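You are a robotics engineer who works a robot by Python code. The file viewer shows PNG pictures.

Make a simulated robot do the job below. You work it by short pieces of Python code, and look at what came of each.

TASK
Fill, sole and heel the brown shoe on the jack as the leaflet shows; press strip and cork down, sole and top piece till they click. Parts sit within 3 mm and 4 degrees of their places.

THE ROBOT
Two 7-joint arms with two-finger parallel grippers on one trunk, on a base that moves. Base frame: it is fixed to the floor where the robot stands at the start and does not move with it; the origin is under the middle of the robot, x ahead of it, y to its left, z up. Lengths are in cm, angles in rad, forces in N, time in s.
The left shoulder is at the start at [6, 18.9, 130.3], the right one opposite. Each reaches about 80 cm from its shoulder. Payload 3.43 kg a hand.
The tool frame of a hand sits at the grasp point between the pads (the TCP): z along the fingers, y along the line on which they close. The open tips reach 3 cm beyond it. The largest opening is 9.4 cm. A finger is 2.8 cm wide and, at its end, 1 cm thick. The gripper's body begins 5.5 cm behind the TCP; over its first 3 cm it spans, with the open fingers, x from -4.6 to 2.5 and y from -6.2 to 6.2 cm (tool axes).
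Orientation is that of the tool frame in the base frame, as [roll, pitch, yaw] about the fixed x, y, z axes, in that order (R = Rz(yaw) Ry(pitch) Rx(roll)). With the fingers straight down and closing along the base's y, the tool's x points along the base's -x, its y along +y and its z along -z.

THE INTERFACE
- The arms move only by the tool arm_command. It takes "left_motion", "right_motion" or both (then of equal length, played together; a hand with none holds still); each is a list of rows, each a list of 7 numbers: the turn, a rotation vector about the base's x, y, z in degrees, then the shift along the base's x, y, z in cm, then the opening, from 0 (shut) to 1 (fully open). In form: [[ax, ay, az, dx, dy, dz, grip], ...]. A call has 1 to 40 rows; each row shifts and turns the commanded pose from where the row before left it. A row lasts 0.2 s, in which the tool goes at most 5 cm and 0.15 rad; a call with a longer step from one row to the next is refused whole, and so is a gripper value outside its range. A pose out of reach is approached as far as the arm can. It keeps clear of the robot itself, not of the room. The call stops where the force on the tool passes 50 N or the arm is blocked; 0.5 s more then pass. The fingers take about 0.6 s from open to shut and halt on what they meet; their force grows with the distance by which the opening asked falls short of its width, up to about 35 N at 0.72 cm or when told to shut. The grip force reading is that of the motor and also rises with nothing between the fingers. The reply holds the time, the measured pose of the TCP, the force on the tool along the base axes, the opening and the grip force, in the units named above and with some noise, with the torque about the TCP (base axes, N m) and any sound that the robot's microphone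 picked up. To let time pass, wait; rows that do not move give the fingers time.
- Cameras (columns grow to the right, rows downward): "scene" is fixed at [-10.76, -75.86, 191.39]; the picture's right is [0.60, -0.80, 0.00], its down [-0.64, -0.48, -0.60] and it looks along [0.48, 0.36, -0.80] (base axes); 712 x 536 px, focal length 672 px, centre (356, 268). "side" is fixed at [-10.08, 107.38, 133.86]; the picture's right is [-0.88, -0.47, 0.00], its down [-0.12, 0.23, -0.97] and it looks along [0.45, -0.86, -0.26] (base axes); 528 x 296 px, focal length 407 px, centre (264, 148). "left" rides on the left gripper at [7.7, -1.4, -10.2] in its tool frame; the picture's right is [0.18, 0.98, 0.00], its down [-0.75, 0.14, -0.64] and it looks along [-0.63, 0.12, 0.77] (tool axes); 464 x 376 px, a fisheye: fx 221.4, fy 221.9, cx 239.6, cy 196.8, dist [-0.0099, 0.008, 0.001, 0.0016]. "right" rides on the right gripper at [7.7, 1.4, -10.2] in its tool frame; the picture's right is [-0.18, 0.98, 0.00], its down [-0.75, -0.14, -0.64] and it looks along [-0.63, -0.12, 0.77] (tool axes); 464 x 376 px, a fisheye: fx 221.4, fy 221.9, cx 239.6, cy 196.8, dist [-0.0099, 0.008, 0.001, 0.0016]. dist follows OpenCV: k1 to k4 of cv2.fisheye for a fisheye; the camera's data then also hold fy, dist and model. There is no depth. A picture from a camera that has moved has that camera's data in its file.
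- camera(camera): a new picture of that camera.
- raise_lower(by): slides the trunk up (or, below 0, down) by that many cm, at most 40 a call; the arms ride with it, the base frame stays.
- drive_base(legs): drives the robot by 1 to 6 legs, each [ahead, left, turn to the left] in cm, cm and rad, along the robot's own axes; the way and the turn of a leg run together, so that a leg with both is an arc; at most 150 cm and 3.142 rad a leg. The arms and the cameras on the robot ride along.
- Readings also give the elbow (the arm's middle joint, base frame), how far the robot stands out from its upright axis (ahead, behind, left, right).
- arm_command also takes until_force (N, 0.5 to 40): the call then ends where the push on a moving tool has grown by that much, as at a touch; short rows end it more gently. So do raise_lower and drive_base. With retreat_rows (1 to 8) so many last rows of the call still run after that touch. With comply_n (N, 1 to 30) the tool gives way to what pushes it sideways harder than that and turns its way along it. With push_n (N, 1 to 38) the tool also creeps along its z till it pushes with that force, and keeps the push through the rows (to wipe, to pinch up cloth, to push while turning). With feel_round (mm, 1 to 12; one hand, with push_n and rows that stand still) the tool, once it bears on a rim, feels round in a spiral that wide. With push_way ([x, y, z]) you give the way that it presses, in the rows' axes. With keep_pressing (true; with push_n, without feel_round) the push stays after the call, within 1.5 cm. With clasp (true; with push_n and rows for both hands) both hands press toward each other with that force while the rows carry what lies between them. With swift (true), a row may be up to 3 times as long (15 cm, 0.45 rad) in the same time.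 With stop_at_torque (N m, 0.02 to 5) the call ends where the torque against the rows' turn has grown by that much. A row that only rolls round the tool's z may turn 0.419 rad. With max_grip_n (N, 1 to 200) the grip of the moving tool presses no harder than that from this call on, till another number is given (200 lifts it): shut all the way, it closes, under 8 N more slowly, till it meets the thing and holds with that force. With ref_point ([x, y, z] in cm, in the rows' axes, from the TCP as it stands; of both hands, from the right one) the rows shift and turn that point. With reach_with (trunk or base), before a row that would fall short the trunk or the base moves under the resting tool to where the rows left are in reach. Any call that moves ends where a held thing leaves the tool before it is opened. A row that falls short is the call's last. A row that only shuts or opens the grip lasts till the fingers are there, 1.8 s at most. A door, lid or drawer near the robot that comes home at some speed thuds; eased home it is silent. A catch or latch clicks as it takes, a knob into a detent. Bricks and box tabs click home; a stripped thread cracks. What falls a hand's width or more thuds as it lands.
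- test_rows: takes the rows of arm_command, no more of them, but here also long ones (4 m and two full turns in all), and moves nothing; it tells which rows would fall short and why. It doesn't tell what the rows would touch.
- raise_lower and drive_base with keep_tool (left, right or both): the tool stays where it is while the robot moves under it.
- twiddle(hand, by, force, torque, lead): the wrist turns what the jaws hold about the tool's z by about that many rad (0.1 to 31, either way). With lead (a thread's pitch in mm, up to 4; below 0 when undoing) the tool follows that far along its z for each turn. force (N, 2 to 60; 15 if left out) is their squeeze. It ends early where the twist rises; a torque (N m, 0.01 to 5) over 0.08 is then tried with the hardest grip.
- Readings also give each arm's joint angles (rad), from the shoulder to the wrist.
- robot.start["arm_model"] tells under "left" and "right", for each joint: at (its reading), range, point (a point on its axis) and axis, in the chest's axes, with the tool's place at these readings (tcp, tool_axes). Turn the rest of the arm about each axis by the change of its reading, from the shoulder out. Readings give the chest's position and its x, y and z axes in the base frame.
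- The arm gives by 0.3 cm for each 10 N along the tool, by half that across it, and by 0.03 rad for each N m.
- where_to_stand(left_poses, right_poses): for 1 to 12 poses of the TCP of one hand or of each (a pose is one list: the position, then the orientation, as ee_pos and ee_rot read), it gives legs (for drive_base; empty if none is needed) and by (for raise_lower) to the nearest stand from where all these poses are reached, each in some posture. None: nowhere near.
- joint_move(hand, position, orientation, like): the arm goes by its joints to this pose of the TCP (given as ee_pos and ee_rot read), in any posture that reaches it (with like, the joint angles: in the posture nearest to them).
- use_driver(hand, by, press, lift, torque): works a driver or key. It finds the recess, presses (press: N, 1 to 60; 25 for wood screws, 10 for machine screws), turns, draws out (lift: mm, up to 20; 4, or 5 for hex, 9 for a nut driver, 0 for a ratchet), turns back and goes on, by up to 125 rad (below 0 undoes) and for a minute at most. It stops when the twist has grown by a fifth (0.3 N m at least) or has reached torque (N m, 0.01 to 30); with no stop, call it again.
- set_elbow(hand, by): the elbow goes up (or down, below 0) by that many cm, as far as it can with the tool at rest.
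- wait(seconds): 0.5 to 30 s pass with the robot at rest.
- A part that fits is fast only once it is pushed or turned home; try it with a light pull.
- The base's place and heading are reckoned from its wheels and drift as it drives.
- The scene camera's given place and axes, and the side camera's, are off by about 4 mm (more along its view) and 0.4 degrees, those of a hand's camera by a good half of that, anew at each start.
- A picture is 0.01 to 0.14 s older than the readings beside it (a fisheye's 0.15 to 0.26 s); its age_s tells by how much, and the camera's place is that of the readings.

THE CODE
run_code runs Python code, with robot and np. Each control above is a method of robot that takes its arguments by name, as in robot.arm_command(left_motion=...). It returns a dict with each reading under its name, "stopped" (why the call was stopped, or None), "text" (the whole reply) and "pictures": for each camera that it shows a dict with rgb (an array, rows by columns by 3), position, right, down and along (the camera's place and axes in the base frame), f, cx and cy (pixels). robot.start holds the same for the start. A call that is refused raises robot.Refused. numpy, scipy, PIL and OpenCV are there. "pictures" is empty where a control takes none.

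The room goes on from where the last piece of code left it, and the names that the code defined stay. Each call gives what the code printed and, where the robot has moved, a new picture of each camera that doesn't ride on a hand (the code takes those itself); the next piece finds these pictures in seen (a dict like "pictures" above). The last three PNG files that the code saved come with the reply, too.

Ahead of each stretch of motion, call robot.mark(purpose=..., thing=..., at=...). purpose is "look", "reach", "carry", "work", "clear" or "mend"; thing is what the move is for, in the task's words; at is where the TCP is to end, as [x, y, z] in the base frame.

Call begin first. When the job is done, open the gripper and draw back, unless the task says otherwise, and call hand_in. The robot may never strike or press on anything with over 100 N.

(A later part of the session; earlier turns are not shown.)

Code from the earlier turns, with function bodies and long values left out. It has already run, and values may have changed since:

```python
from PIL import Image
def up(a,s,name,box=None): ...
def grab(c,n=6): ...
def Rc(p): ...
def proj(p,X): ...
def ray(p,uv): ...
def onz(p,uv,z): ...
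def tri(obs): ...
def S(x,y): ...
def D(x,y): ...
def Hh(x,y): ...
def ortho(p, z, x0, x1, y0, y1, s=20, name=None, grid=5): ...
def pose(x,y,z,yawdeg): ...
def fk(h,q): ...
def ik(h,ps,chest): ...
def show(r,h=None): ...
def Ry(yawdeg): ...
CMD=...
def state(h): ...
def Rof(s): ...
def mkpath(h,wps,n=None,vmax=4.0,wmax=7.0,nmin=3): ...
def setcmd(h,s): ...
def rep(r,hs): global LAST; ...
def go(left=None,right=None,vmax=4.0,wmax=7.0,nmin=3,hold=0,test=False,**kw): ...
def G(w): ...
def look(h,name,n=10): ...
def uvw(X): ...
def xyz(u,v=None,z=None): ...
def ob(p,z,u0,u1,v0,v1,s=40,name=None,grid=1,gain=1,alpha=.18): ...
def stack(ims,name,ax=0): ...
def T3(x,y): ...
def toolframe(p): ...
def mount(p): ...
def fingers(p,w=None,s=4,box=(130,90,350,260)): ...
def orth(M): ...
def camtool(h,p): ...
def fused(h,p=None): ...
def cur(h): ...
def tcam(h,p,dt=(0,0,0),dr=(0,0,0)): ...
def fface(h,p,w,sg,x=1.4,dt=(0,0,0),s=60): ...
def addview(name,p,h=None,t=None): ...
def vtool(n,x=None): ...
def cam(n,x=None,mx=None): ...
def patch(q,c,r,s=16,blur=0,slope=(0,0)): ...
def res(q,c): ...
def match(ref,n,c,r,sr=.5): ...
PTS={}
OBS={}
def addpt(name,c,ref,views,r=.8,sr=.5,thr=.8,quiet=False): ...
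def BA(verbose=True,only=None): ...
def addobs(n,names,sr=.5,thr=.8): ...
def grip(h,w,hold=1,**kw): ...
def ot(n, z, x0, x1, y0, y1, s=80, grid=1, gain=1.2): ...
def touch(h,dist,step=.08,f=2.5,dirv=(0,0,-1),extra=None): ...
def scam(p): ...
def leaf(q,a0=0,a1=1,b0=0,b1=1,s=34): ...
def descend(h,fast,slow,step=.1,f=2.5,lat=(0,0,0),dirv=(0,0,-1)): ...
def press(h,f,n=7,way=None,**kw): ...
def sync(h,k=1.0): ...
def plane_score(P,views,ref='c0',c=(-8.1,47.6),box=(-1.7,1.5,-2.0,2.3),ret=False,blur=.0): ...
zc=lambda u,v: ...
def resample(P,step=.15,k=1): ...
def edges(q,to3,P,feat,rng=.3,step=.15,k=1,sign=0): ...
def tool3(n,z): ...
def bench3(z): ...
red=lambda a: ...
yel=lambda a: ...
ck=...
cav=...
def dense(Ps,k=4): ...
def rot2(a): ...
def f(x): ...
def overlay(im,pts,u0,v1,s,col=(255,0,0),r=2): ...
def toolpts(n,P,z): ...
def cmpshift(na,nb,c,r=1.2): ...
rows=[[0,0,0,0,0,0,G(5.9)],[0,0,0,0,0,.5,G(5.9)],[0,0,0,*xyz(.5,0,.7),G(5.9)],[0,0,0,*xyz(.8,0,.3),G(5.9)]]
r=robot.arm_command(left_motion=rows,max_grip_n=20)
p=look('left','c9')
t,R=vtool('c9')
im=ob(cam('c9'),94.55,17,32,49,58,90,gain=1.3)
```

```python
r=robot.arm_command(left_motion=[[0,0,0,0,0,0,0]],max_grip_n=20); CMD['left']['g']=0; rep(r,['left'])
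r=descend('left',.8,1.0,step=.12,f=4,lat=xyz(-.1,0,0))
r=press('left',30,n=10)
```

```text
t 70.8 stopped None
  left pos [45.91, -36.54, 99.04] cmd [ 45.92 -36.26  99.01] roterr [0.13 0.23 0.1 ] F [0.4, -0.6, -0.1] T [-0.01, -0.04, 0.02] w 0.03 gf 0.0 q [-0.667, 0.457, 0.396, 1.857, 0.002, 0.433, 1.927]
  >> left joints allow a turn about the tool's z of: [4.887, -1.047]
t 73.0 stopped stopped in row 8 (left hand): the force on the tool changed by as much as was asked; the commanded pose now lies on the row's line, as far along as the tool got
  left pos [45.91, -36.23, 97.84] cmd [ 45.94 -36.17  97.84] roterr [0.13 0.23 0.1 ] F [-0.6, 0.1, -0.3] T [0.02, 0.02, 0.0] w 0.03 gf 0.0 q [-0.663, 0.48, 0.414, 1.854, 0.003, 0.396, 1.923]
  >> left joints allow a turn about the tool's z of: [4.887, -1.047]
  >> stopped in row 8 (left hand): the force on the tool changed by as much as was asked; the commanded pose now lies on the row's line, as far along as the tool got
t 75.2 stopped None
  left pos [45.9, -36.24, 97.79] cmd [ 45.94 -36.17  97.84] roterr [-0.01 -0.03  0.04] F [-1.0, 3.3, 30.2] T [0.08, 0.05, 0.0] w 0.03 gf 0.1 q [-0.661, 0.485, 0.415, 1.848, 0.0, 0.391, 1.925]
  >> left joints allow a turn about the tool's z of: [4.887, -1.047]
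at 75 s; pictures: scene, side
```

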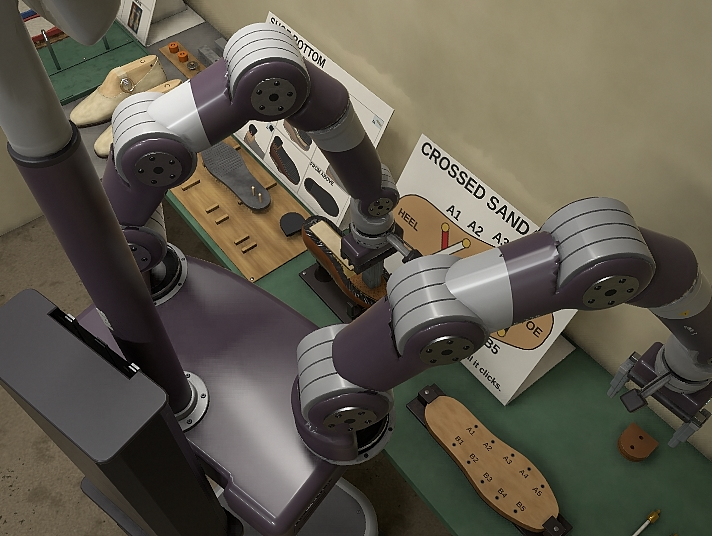

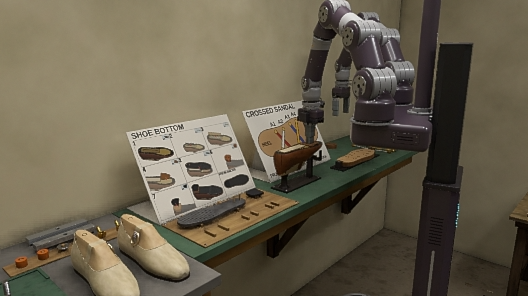

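```python
robot.mark(purpose='reach',thing='sole',at=xyz(-22,54,85).round(1).tolist())
CMD['left']['p']=CMD['left']['p']+[0,0,-.95]
r=go([dict(d=[0,0,2.5]),dict(p=xyz(19.5,53.5,106),g=G(8.0),yaw=255.7)],vmax=2.8)
p=look('left','f0',14); addview('f0',p,'left'); print(uvw(fused('left',p)),cur('left'))
addobs('f0',['notchN','mF','bs2'],sr=.5,thr=.7)
BA(only=['f0'])
s3=grab('scene',12)
stack([ob(cam('f0'),94.5,3,32,48.5,58.5,48,gain=1.3),ob(scam(s3),94.5,3,32,48.5,58.5,48,gain=1.3)],'a.png'); up(p['rgb'],3,'b.png')
```

```text
t 76.6 stopped None
  left pos [46.96, -32.14, 105.43] cmd [ 47.03 -32.11 106.  ] roterr [-0.03  0.1   0.02] F [-1.1, -0.1, 0.4] T [0.0, -0.06, -0.04] w 7.98 gf 0.0 q [-0.55, 0.276, 0.342, 1.95, 0.002, 0.576, 1.861]
  >> left joints allow a turn about the tool's z of: [4.887, -1.047]
[ 19.5586429   53.38234904 105.53307508] [ 19.5  53.5 106. ]
f0 notchN:0.33X mF:0.92 bs2:0.83
mount {'left': array([-0.04, -0.03,  0.  , -0.24, -0.  ,  0.06]), 'right': array([-0.07, -0.06,  0.18, -0.19, -0.52,  0.04])}
{'f0': (0.21, [0.1, -0.1, -0.04, -0.04, -0.03, -0.03])}
bs2 [ 0.65 60.21 80.89] +- 0.27 n 3 maxres (0.3, 'f0')
mF [15.14 55.67 94.54] +- 0.12 n 7 maxres (0.5, 're')
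at 77 s; pictures: scene, side, a.png, b.png
```

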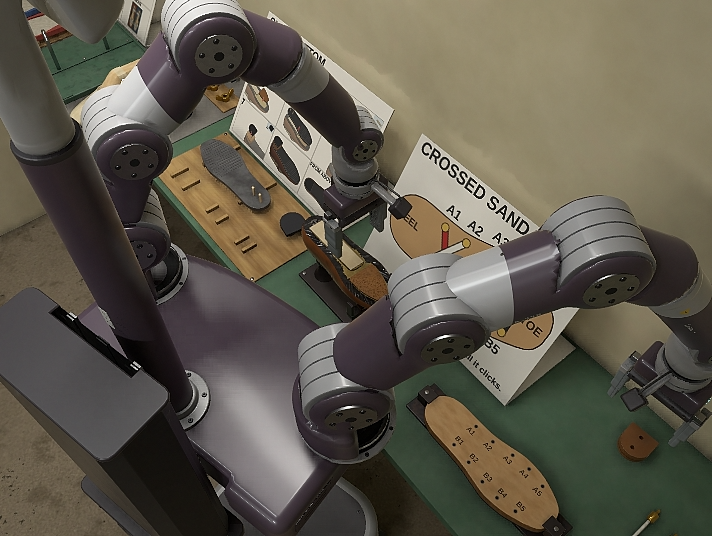

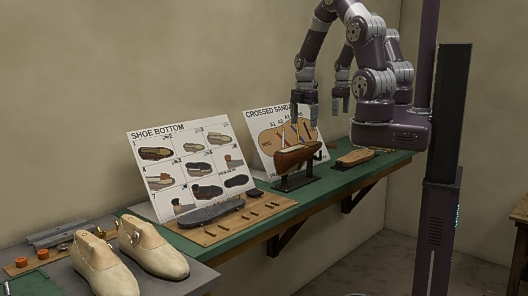

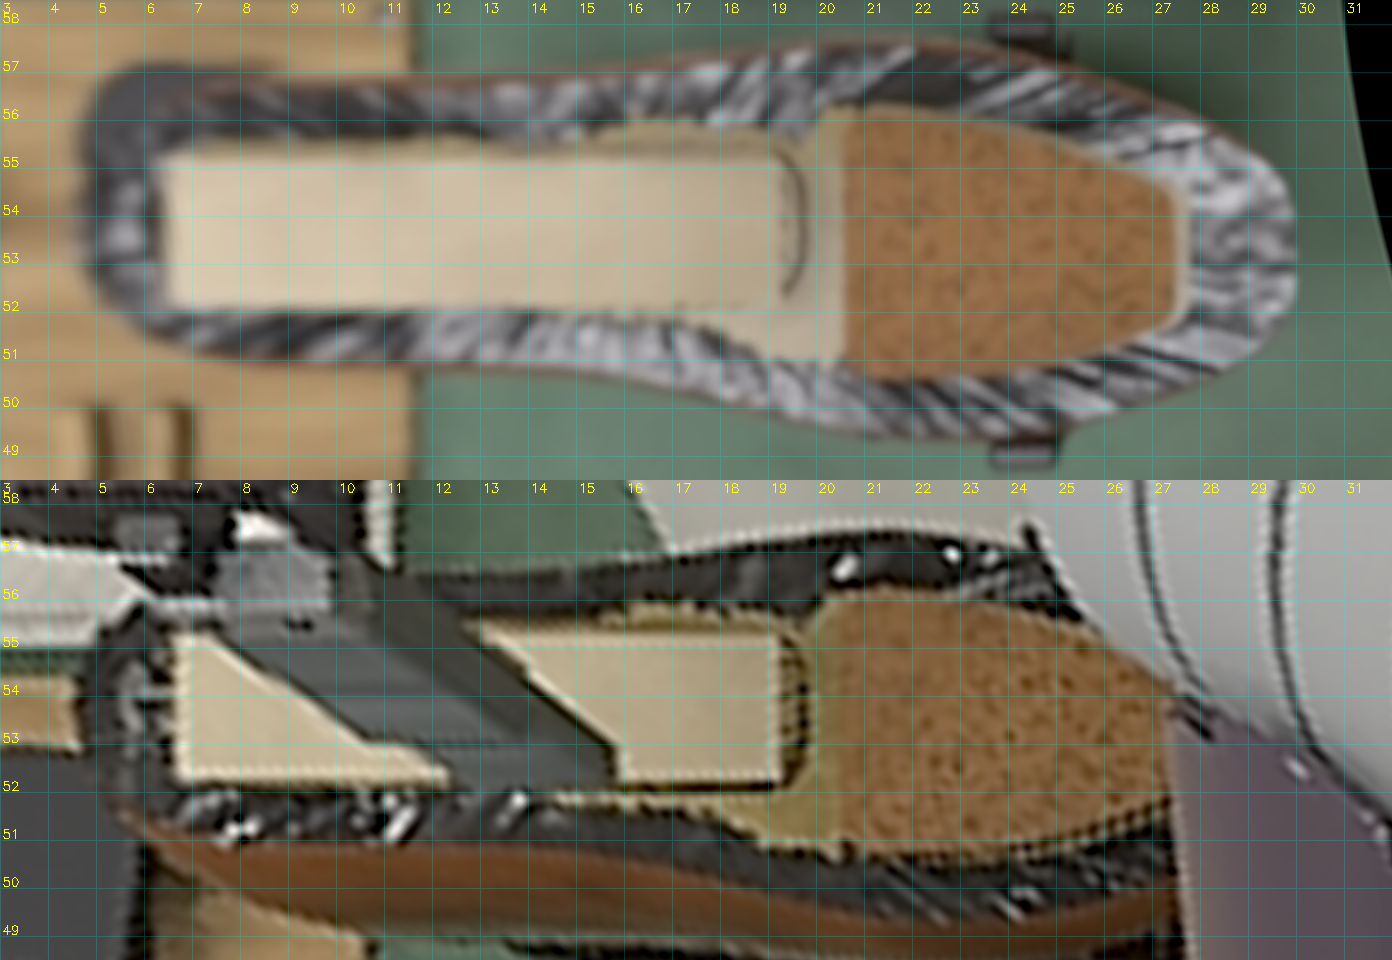

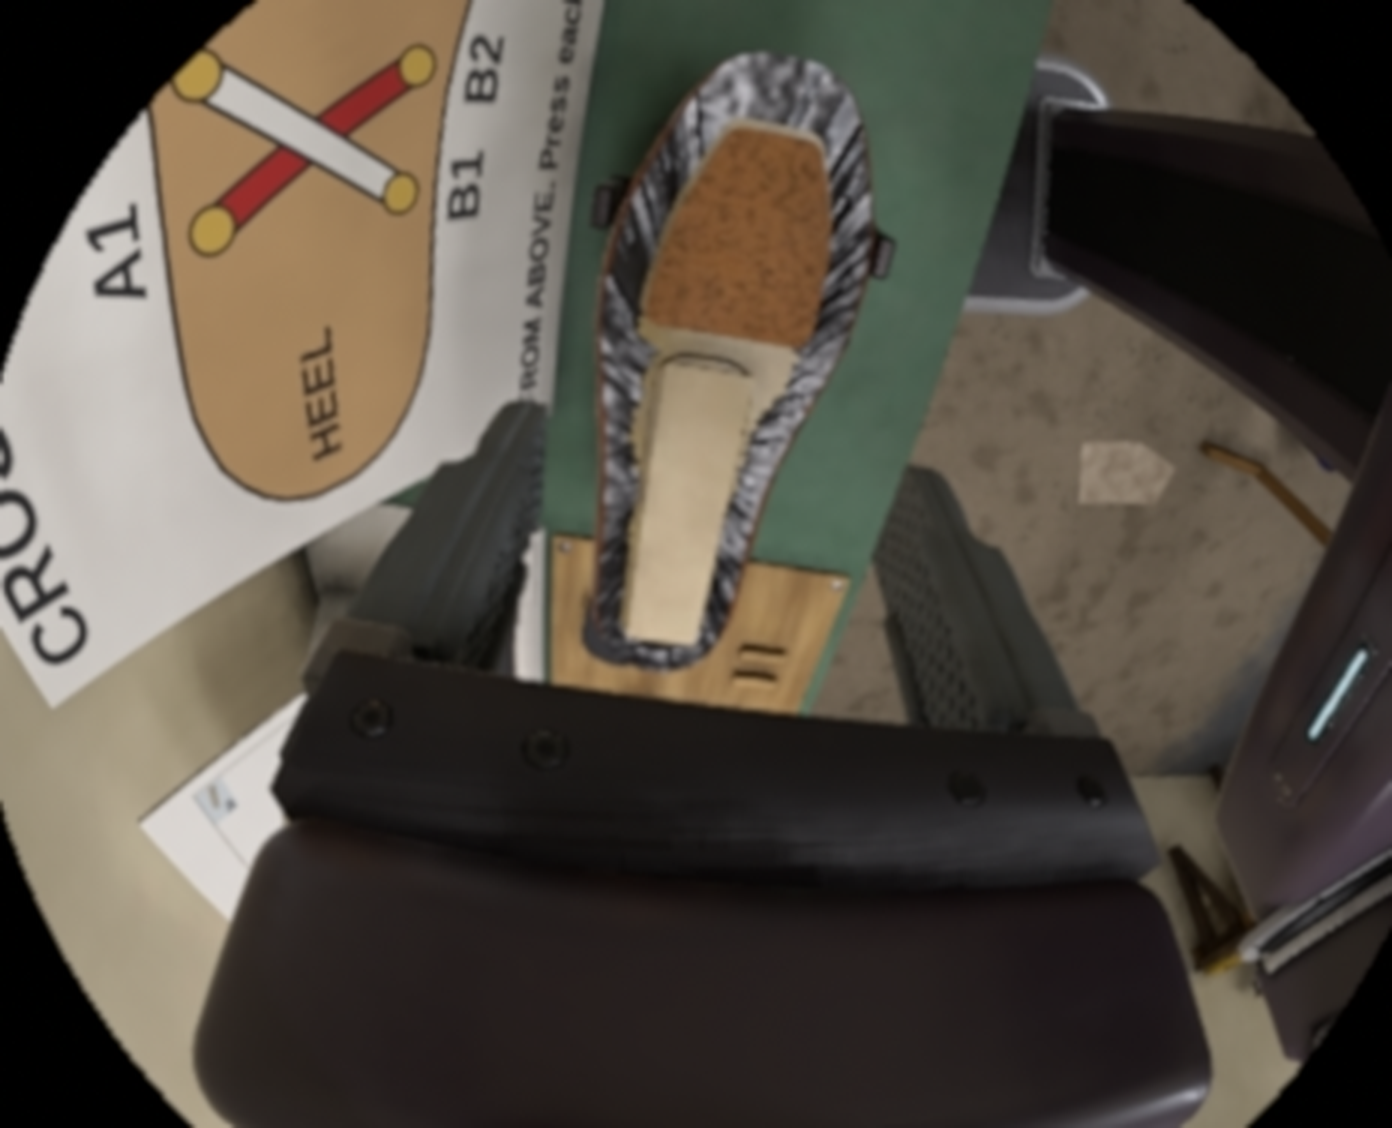

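```python
CMD['left']['p']=CMD['left']['p']+[0,0,-.45]
r=go([dict(p=xyz(0,53.8,105)),dict(p=xyz(-19,54,102.5)),dict(p=xyz(-22.5,54,99))],vmax=4)
p=look('left','f1',14); addview('f1',p,'left'); print(uvw(fused('left',p)),cur('left'))
addobs('f1',['peg1','peg2','tread1','bs3','srail'],sr=.5,thr=.7)
BA(only=['f1'])
stack([ob(cam('f1'),82.35,-40,-10,48.5,60,46,gain=1.3),ob(cam('t0'),82.35,-40,-10,48.5,60,46,gain=1.3)],'a.png'); up(p['rgb'],3,'b.png')
```

```text
t 79.7 stopped None
  left pos [57.52, 8.61, 99.18] cmd [57.88  8.46 99.  ] roterr [ 0.08  0.07 -0.09] F [0.9, -0.1, 0.7] T [-0.03, -0.01, -0.01] w 7.98 gf 0.1 q [0.52, 0.733, 0.267, 1.438, 0.0, 0.703, 0.792]
  >> left joints allow a turn about the tool's z of: [3.665, -2.094]
[-22.62320423  53.59901029  99.16200224] [-22.5  54.   99. ]
f1 peg1:0.87 peg2:0.95 tread1:-0.31X bs3:0.76 srail:0.66X
mount {'left': array([-0.04, -0.03,  0.  , -0.23, -0.  ,  0.06]), 'right': array([-0.07, -0.07,  0.18, -0.19, -0.52,  0.03])}
{'f1': (0.11, [0.04, -0.01, 0.01, 0.01, -0.01, -0.02])}
peg1 [-14.32  53.84  84.97] +- 0.13 n 5 maxres (0.3, 'e')
peg2 [-16.94  53.9   84.9 ] +- 0.13 n 5 maxres (0.2, 's1')
bs3 [-39.36  41.65  80.82] +- 0.2 n 4 maxres (0.5, 't1')
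at 80 s; pictures: scene, side, a.png, b.png
```

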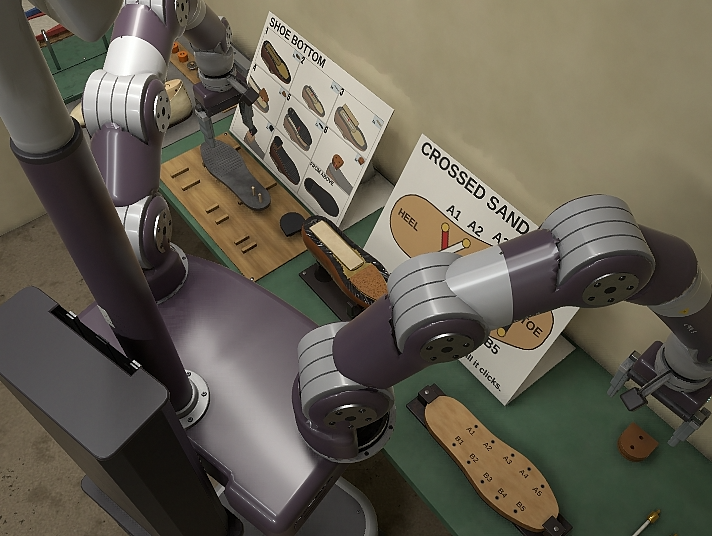

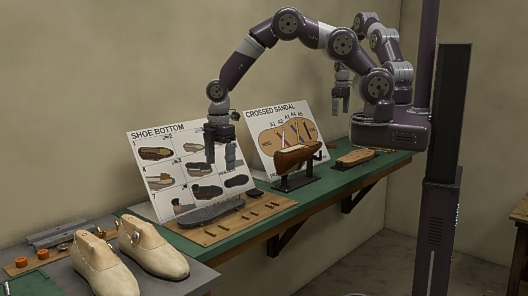

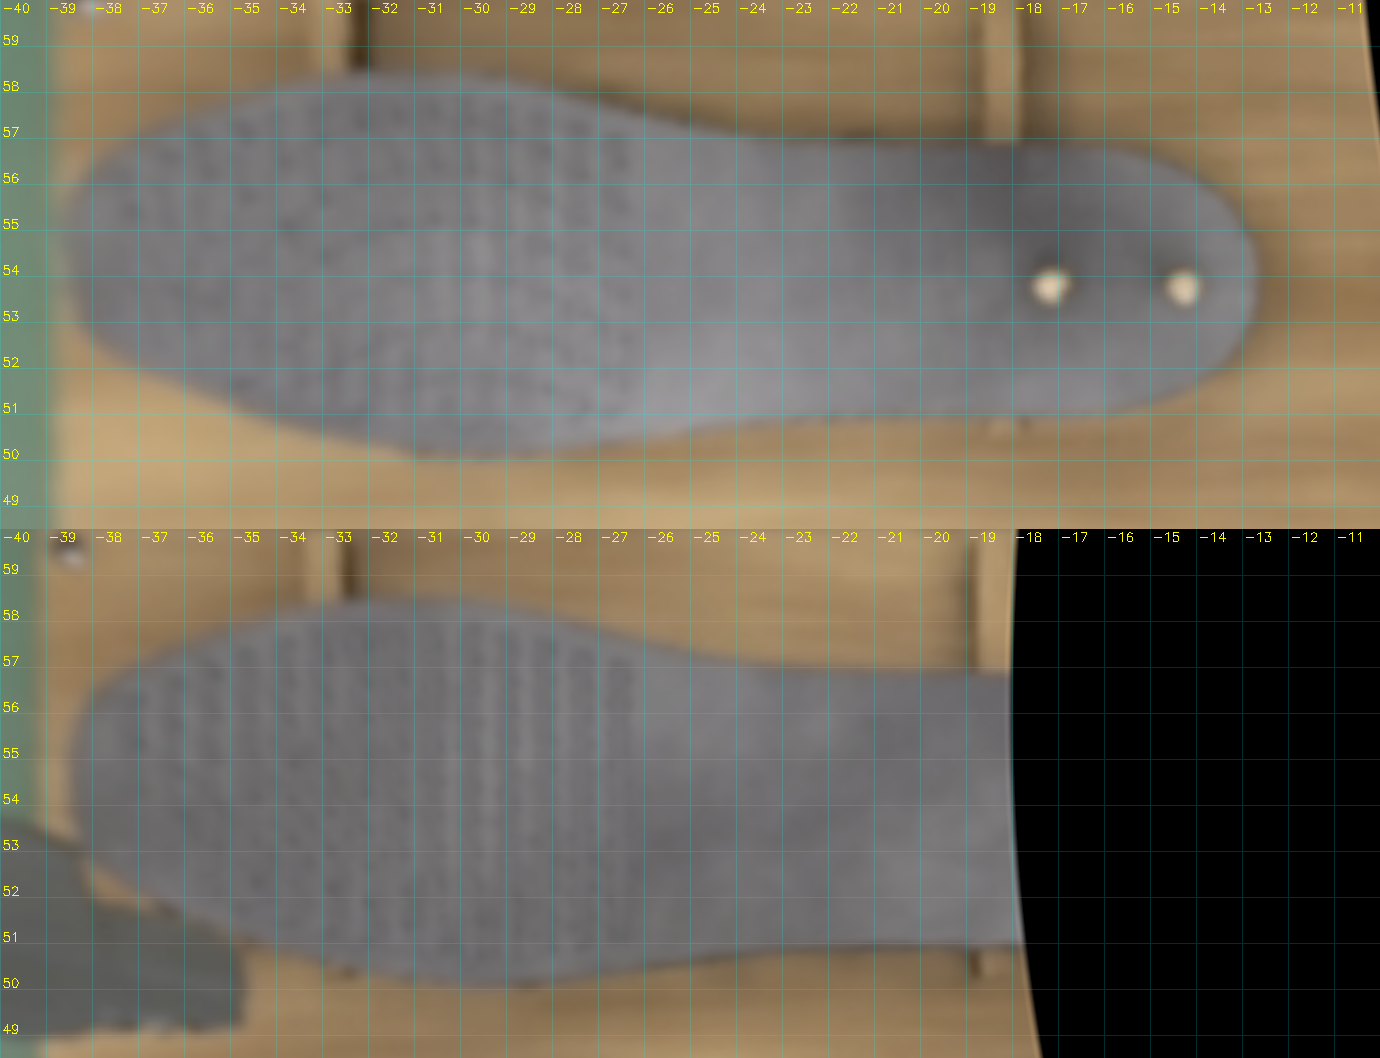

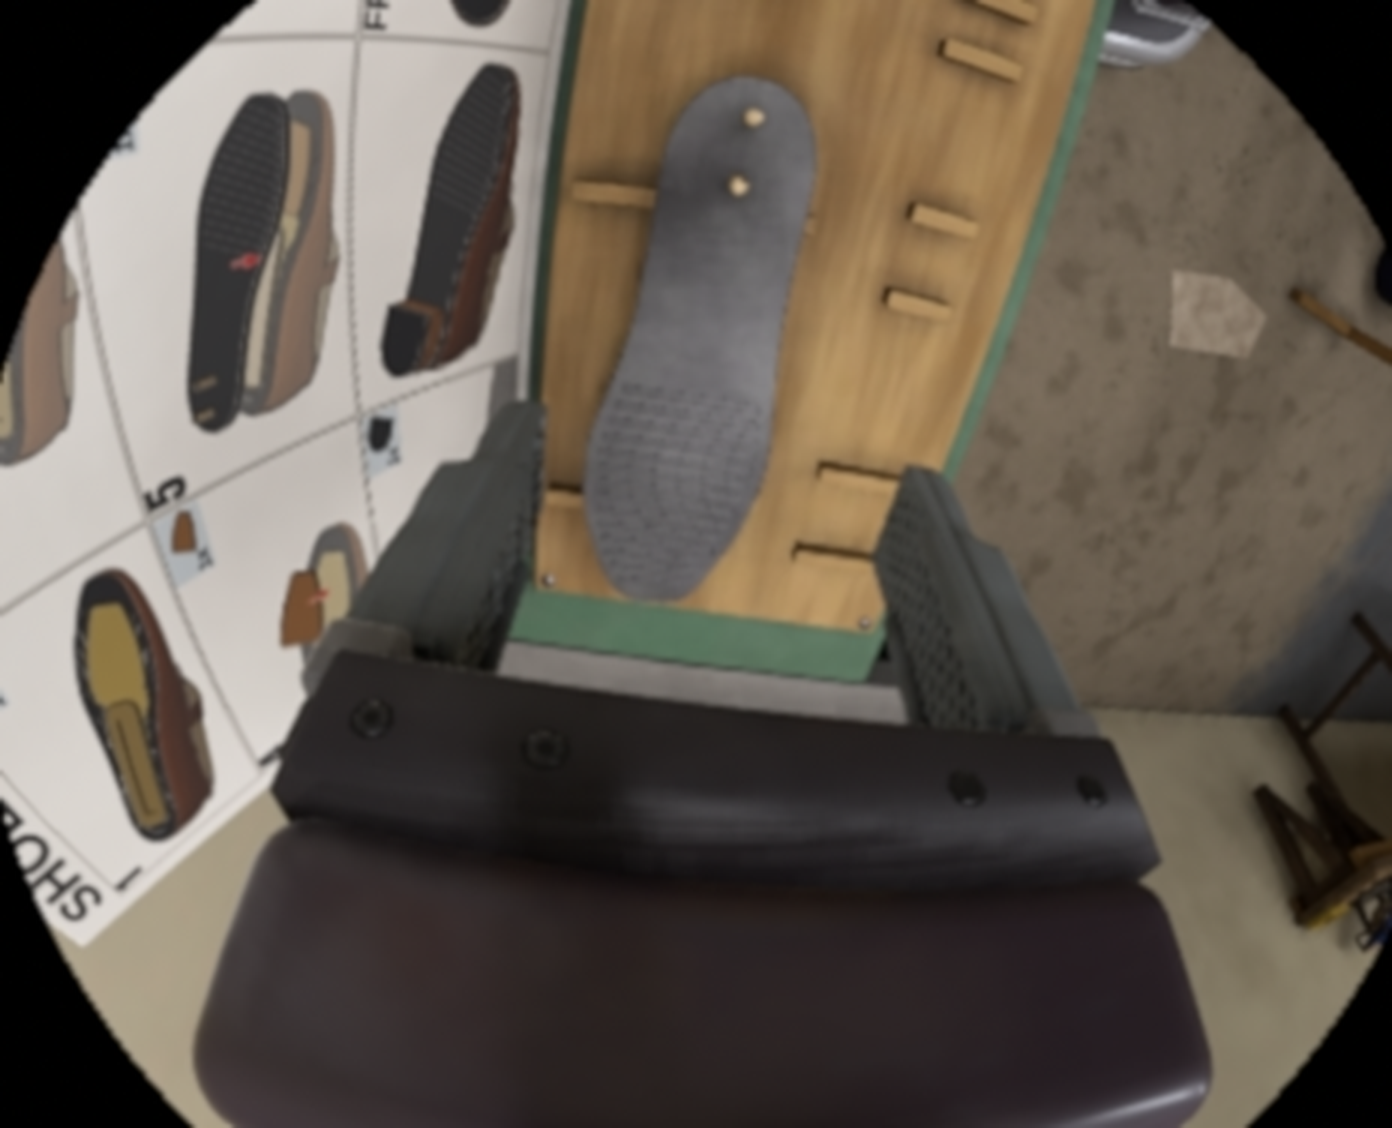

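```python
t,R=vtool('f1'); off=(cur('left')-uvw(t)); print(off)
off=np.array([0.05,.2,-.05])
r=go([dict(p=xyz(np.array([-21.8,53.95,92])+off),g=G(7.5)),dict(p=xyz(np.array([-21.6,53.95,87.2])+off))],vmax=3)
p=look('left','f2',14); addview('f2',p,'left')
addobs('f2',['peg1','peg2','bs3','tread1'],sr=.35,thr=.7)
addpt('soleH',(-13.2,53.9,82.3),'f2',['f1','s1','s2'],r=.9,thr=.7,sr=.4)
addpt('soleTex',(-20,54,82.3),'f2',['f1','s1','t0'],r=1.6,thr=.7,sr=.4)
addpt('srail2',(-18.25,59.6,81.62),'f1',['s1','f2','sc'],r=.8,thr=.7,sr=.4)
BA(only=['f2']); t,R=vtool('f2'); print(uvw(t),cur('left'))
stack([ob(cam(n),82.3,-33,-11,49,59,60,gain=1.3) for n in ('f2','f1')],'a.png')
```

```text
[ 0.12139471  0.36096746 -0.17452647]
t 81.1 stopped None
  left pos [57.65, 7.61, 87.3] cmd [57.8   7.51 87.15] roterr [ 0.11  0.19 -0.09] F [-0.4, -0.4, -0.9] T [0.0, 0.0, 0.01] w 7.56 gf 0.1 q [0.499, 0.986, 0.34, 1.309, -0.003, 0.508, 0.817]
  >> left joints allow a turn about the tool's z of: [3.665, -2.094]
f2 peg1:0.86 peg2:0.93 bs3:-0.34X tread1:-0.05X
soleH f1:0.92 s1:0.69X s2:0.62X
soleTex f1:0.96 s1:0.68X t0:0.62X
srail2 s1:0.91 f2:0.90X sc:0.84
mount {'left': array([-0.05, -0.03,  0.01, -0.22,  0.01,  0.08]), 'right': array([-0.08, -0.06,  0.18, -0.18, -0.51,  0.04])}
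{'f2': (0.11, [-0.03, 0.11, 0.02, 0.0, 0.01, 0.0])}
peg1 [-14.31  53.85  84.97] +- 0.12 n 6 maxres (0.3, 'e')
peg2 [-16.92  53.91  84.89] +- 0.12 n 6 maxres (0.3, 'f1')
soleH [-13.44  54.1   84.82] +- 0.65 n 2 maxres (0.0, 'f2')
soleTex [-20.12  53.92  82.27] +- 0.27 n 2 maxres (0.6, 'f1')
[-21.76744867  53.97524959  87.31880404] [-21.55  54.15  87.15]
at 81 s; pictures: scene, side, a.png
```

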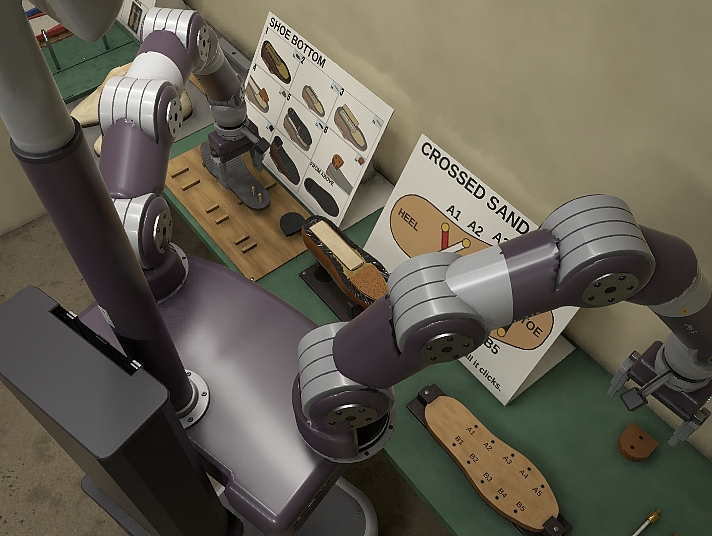

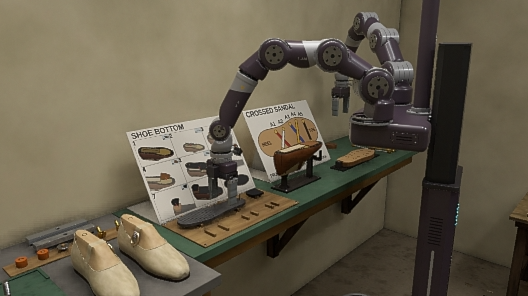

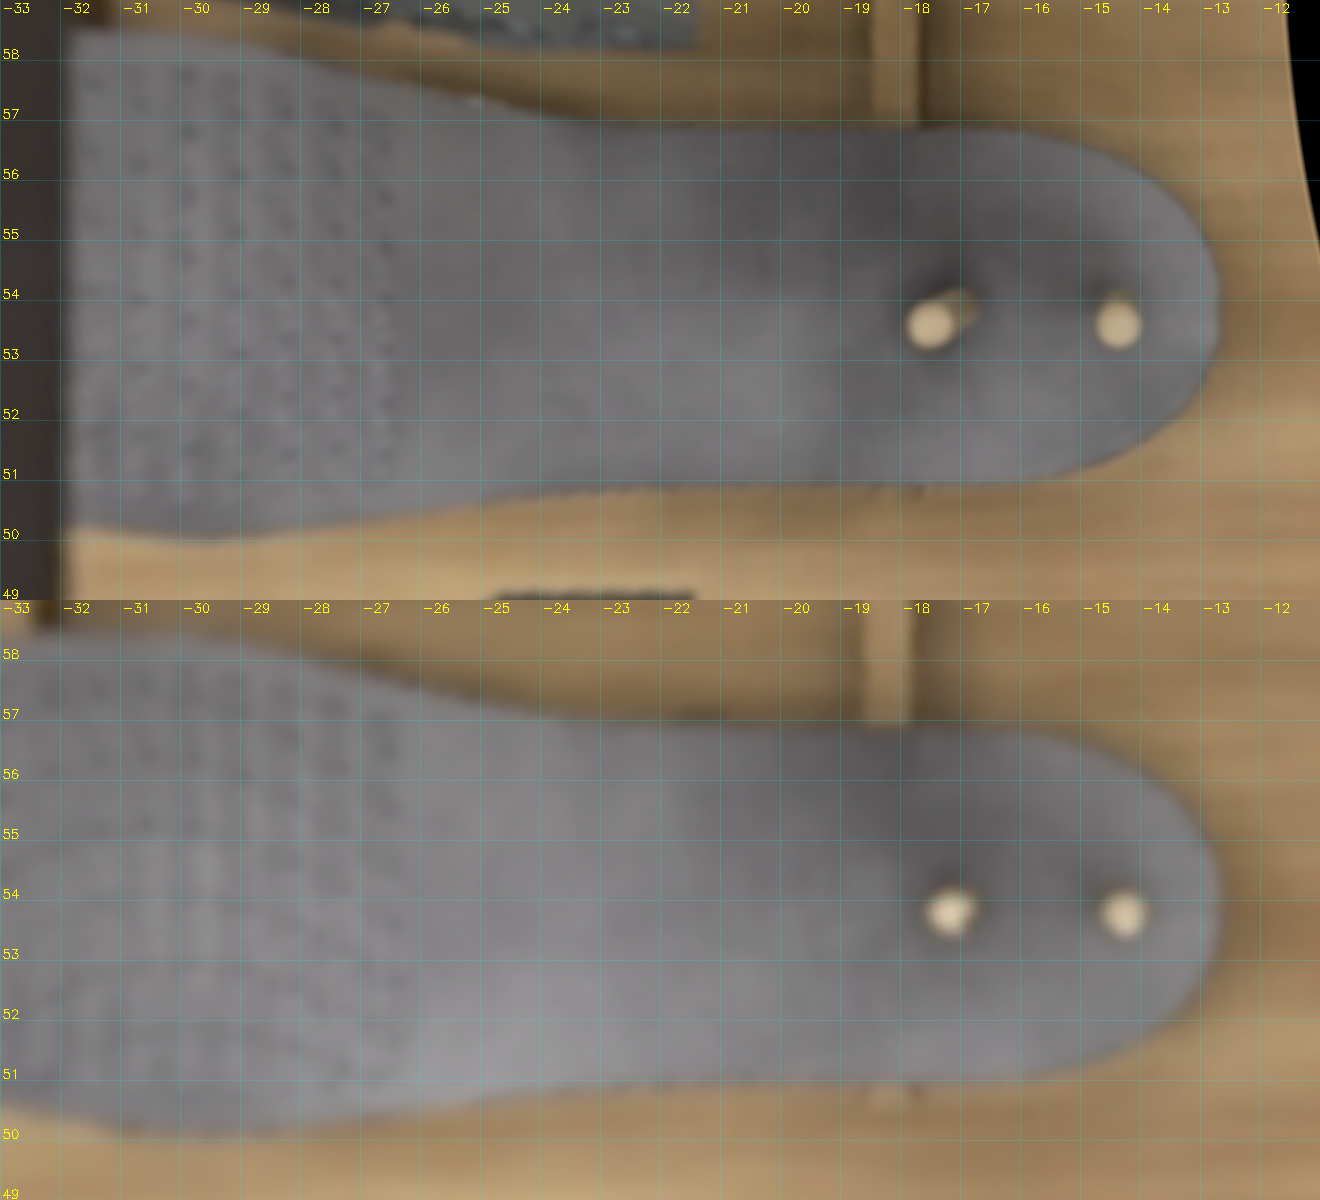

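```python
OBS.pop('soleH');PTS.pop('soleH')
r=go([dict(d=xyz(.1,-.02,-2.62),g=G(7.0))],vmax=1.0,until_force=4)
r=robot.arm_command(left_motion=[[0,0,0,0,0,0,0]],max_grip_n=35); CMD['left']['g']=0; rep(r,['left'])
p=look('left','f3',14); addview('f3',p,'left')
addobs('f3',['peg1','peg2','soleTex'],sr=.35,thr=.7)
t,R=vtool('f3'); print(uvw(t),cur('left'))
stack([ot('f3',2.4,-8,11,-5,5,70)],'a.png')
```

```text
t 82.8 stopped None
  left pos [57.5, 7.57, 84.67] cmd [57.75  7.42 84.53] roterr [-0.11 -0.19 -0.09] F [-0.1, 0.3, -0.4] T [0.02, 0.0, -0.02] w 7.03 gf 0.0 q [0.501, 1.054, 0.353, 1.267, 0.007, 0.464, 0.805]
  >> left joints allow a turn about the tool's z of: [3.84, -2.094]
t 83.9 stopped None
  left pos [57.48, 7.55, 84.67] cmd [57.75  7.42 84.53] roterr [-0.08 -0.07 -0.09] F [0.4, -0.5, 0.8] T [0.0, 0.01, -0.02] w 6.36 gf 34.9 q [0.501, 1.054, 0.353, 1.267, 0.005, 0.466, 0.806]
  >> left joints allow a turn about the tool's z of: [3.84, -2.094]
f3 peg1:0.89 peg2:0.90 soleTex:0.91X
[-21.57851162  53.83260526  84.57830143] [-21.45  54.13  84.53]
at 84 s; pictures: scene, side, a.png
```

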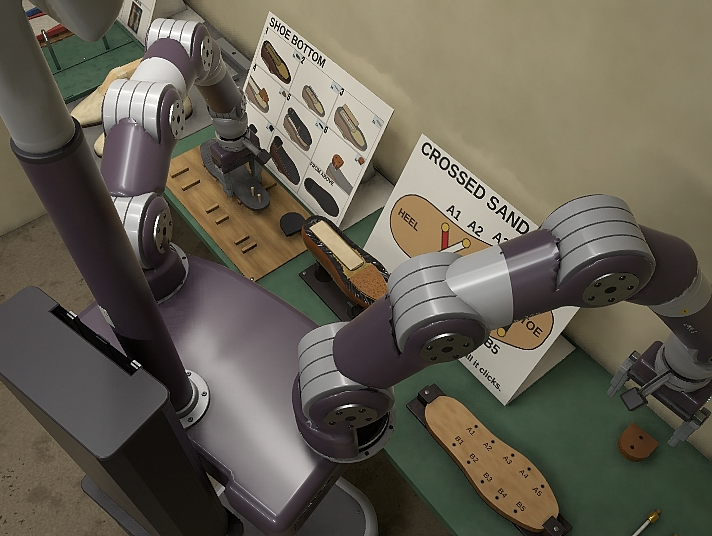

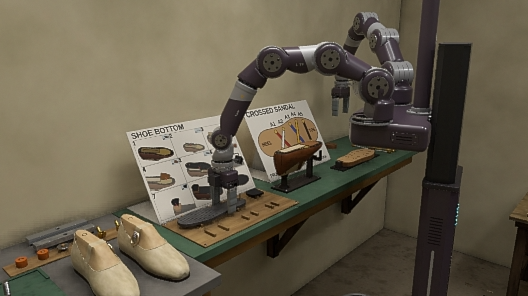

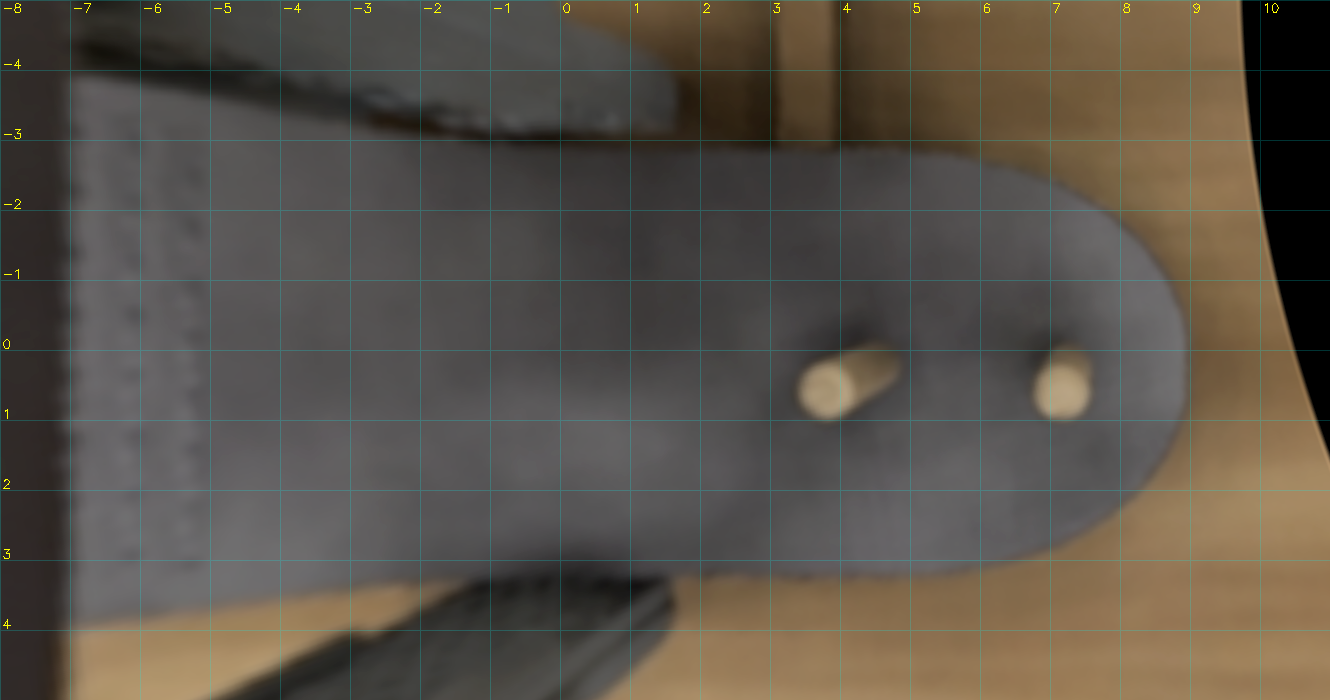

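```python
for k in ('peg1','peg2','soleTex'): OBS[k].pop('f3',None)
robot.mark(purpose='carry',thing='sole onto the shoe',at=xyz(13.2,53.7,97.8).round(1).tolist())
r=go([dict(d=xyz(0,-.2,3.5))],vmax=1.2)
p=look('left','f4',14); addview('f4',p,'left')
stack([ot('f3',2.4,-8,11,-4.5,4.5,65),ot('f4',2.4,-8,11,-4.5,4.5,65)],'a.png')
up(grab('side',8)['rgb'],9,'b.png',(160,160,290,250))
```

```text
t 85.0 stopped None
  left pos [57.54, 7.42, 88.18] cmd [57.56  7.46 88.03] roterr [-0.12 -0.   -0.21] F [-0.3, 0.1, -1.7] T [-0.01, 0.05, -0.02] w 6.36 gf 35.4 q [0.499, 0.953, 0.349, 1.332, 0.005, 0.506, 0.808]
  >> left joints allow a turn about the tool's z of: [3.84, -2.094]
at 85 s; pictures: scene, side, a.png, b.png
```

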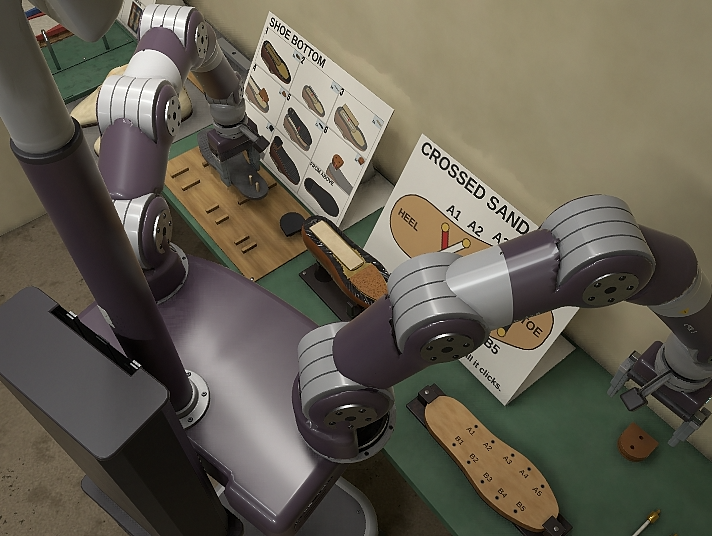

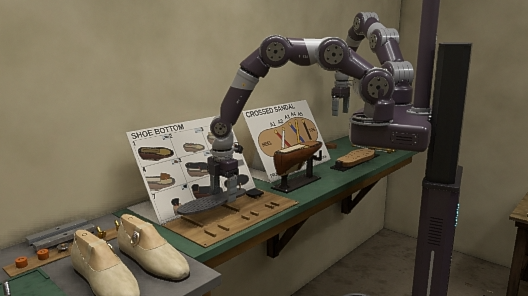

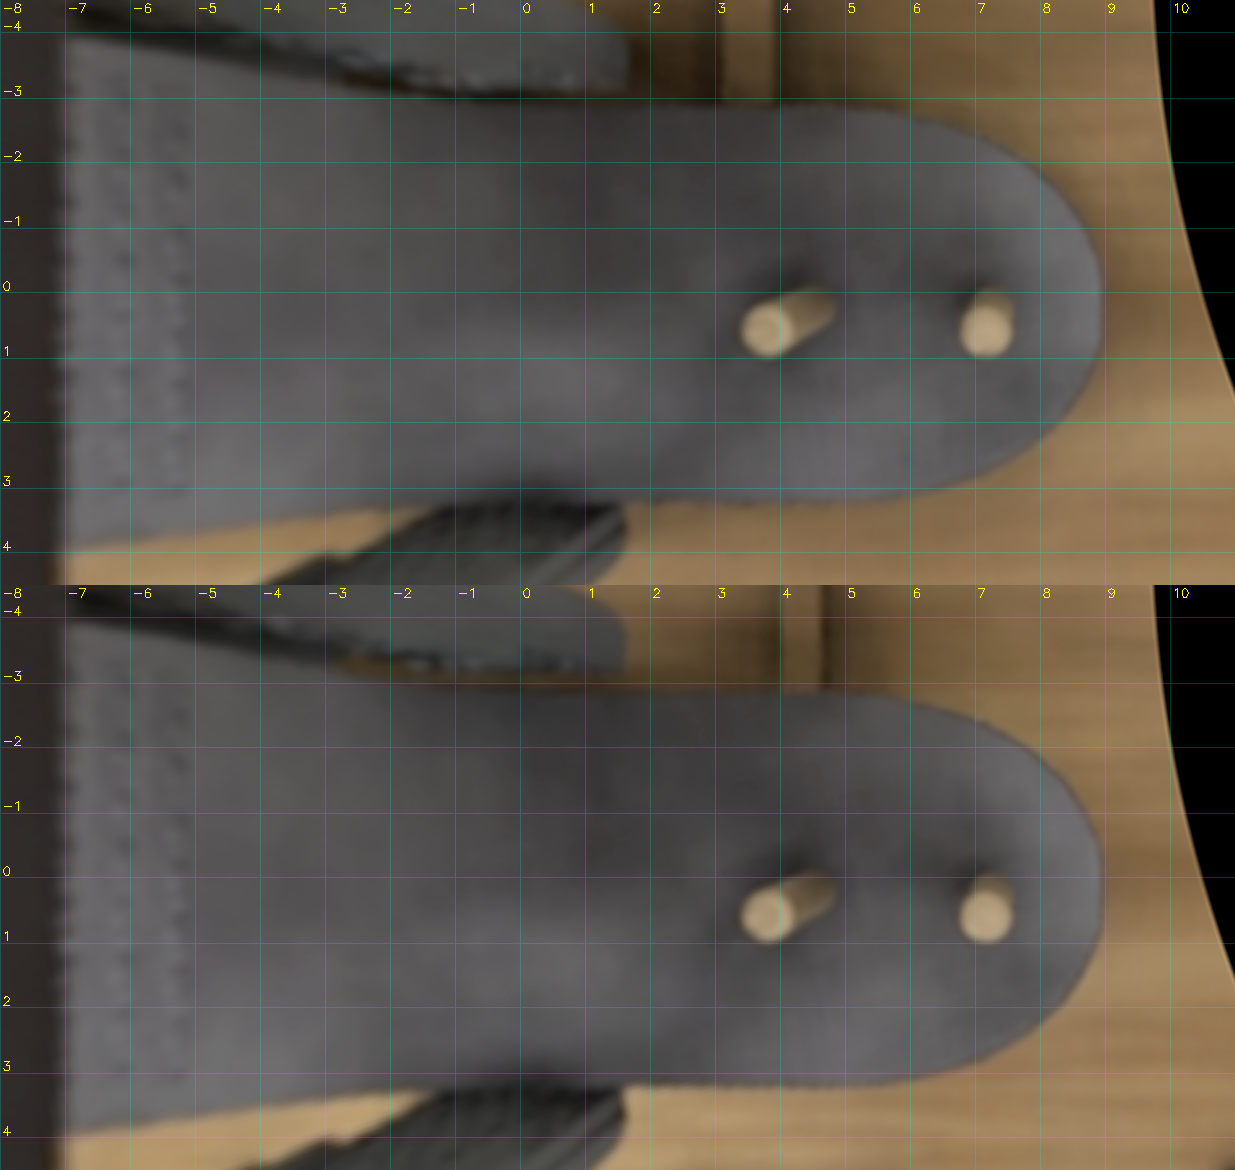

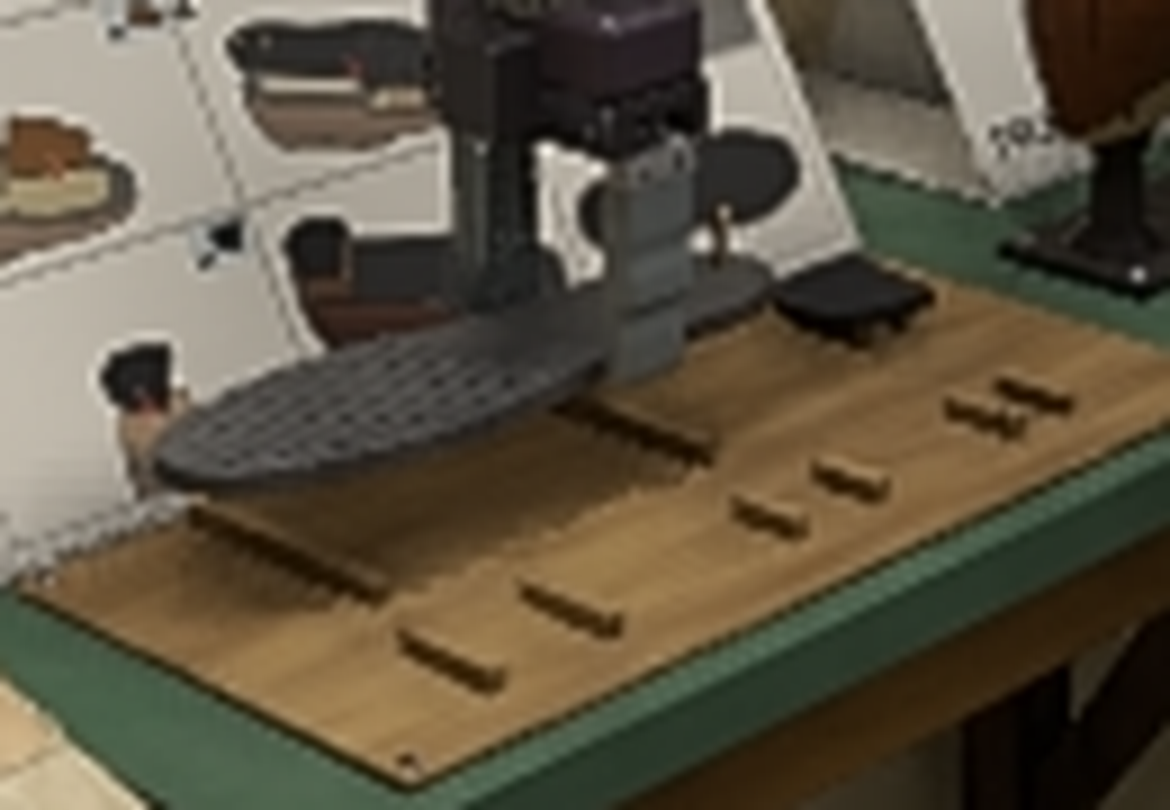

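```python
W=[dict(p=xyz(-20.3,52.3,95),yaw=243),dict(p=xyz(-15,49.5,101.3),yaw=205),dict(p=xyz(-8,48.3,103.3),yaw=165),dict(p=xyz(0,48.6,103.5),yaw=122),dict(p=xyz(7.5,49.8,103),yaw=84)]
PP=go(W,test=True,vmax=3.2,wmax=6.5)
Q=PP['left'][1]
# clearance of the toe from the leaflets
for s in Q[::3]:
    toe=uvw(s[:3]+Rof(s).apply([-17,0,3])); print(toe.round(1),'leaflet gap',round(61.6+.58*(toe[2]-80.3)-toe[1],1))
```

```text
26 rows every row is in reach
[-38.4  53.9  85. ] leaflet gap 10.4
[-36.7  56.3  92.4] leaflet gap 12.3
[-31.2  60.3  96.7] leaflet gap 10.8
[-23.2  63.5  98.8] leaflet gap 8.8
[-13.5  65.1 100. ] leaflet gap 7.9
[ -3.2  65.  100.4] leaflet gap 8.3
[  6.7  62.8 100.5] leaflet gap 10.5
[ 15.5  59.  100.5] leaflet gap 14.3
[ 22.5  54.  100.1] leaflet gap 19.2
at 85 s; pictures: scene, side
```

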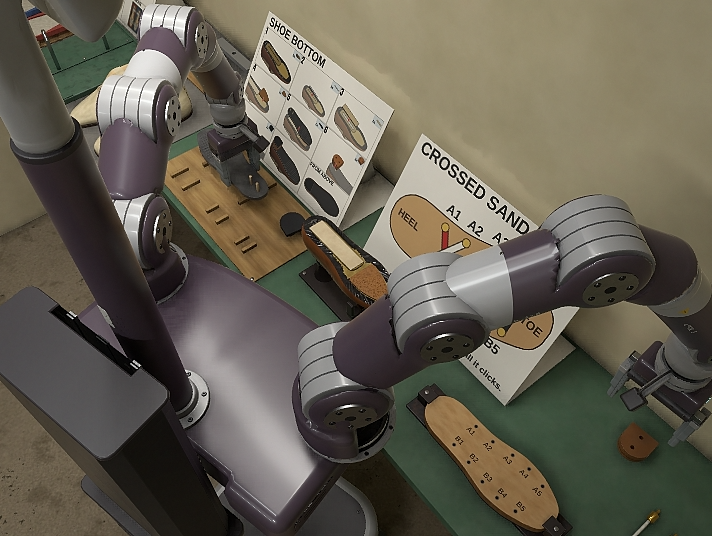

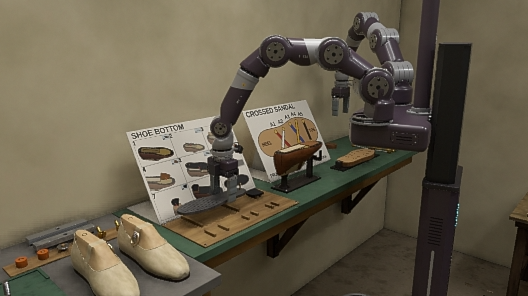

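```python
r=go(W,vmax=3.2,wmax=6.5)
p=look('left','f5',14); addview('f5',p,'left'); print(uvw(vtool('f5')[0]),cur('left'))
up(p['rgb'],3,'a.png')
stack([ot('f4',2.4,-8,11,-4.5,4.5,65),ot('f5',2.4,-8,11,-4.5,4.5,65)],'b.png')
```

```text
t 90.7 stopped None
  left pos [46.18, -19.67, 103.08] cmd [ 46.4  -19.57 103.  ] roterr [ 0.15  0.36 -0.23] F [-0.2, 0.4, -2.3] T [0.03, 0.02, 0.01] w 6.36 gf 35.0 q [-0.185, 0.159, 0.485, 2.079, -0.002, 0.424, -1.497]
  >> left joints allow a turn about the tool's z of: [1.396, -4.363]
[  7.62577879  49.61898317 103.10625486] [  7.5  49.8 103. ]
at 91 s; pictures: scene, side, a.png, b.png
```

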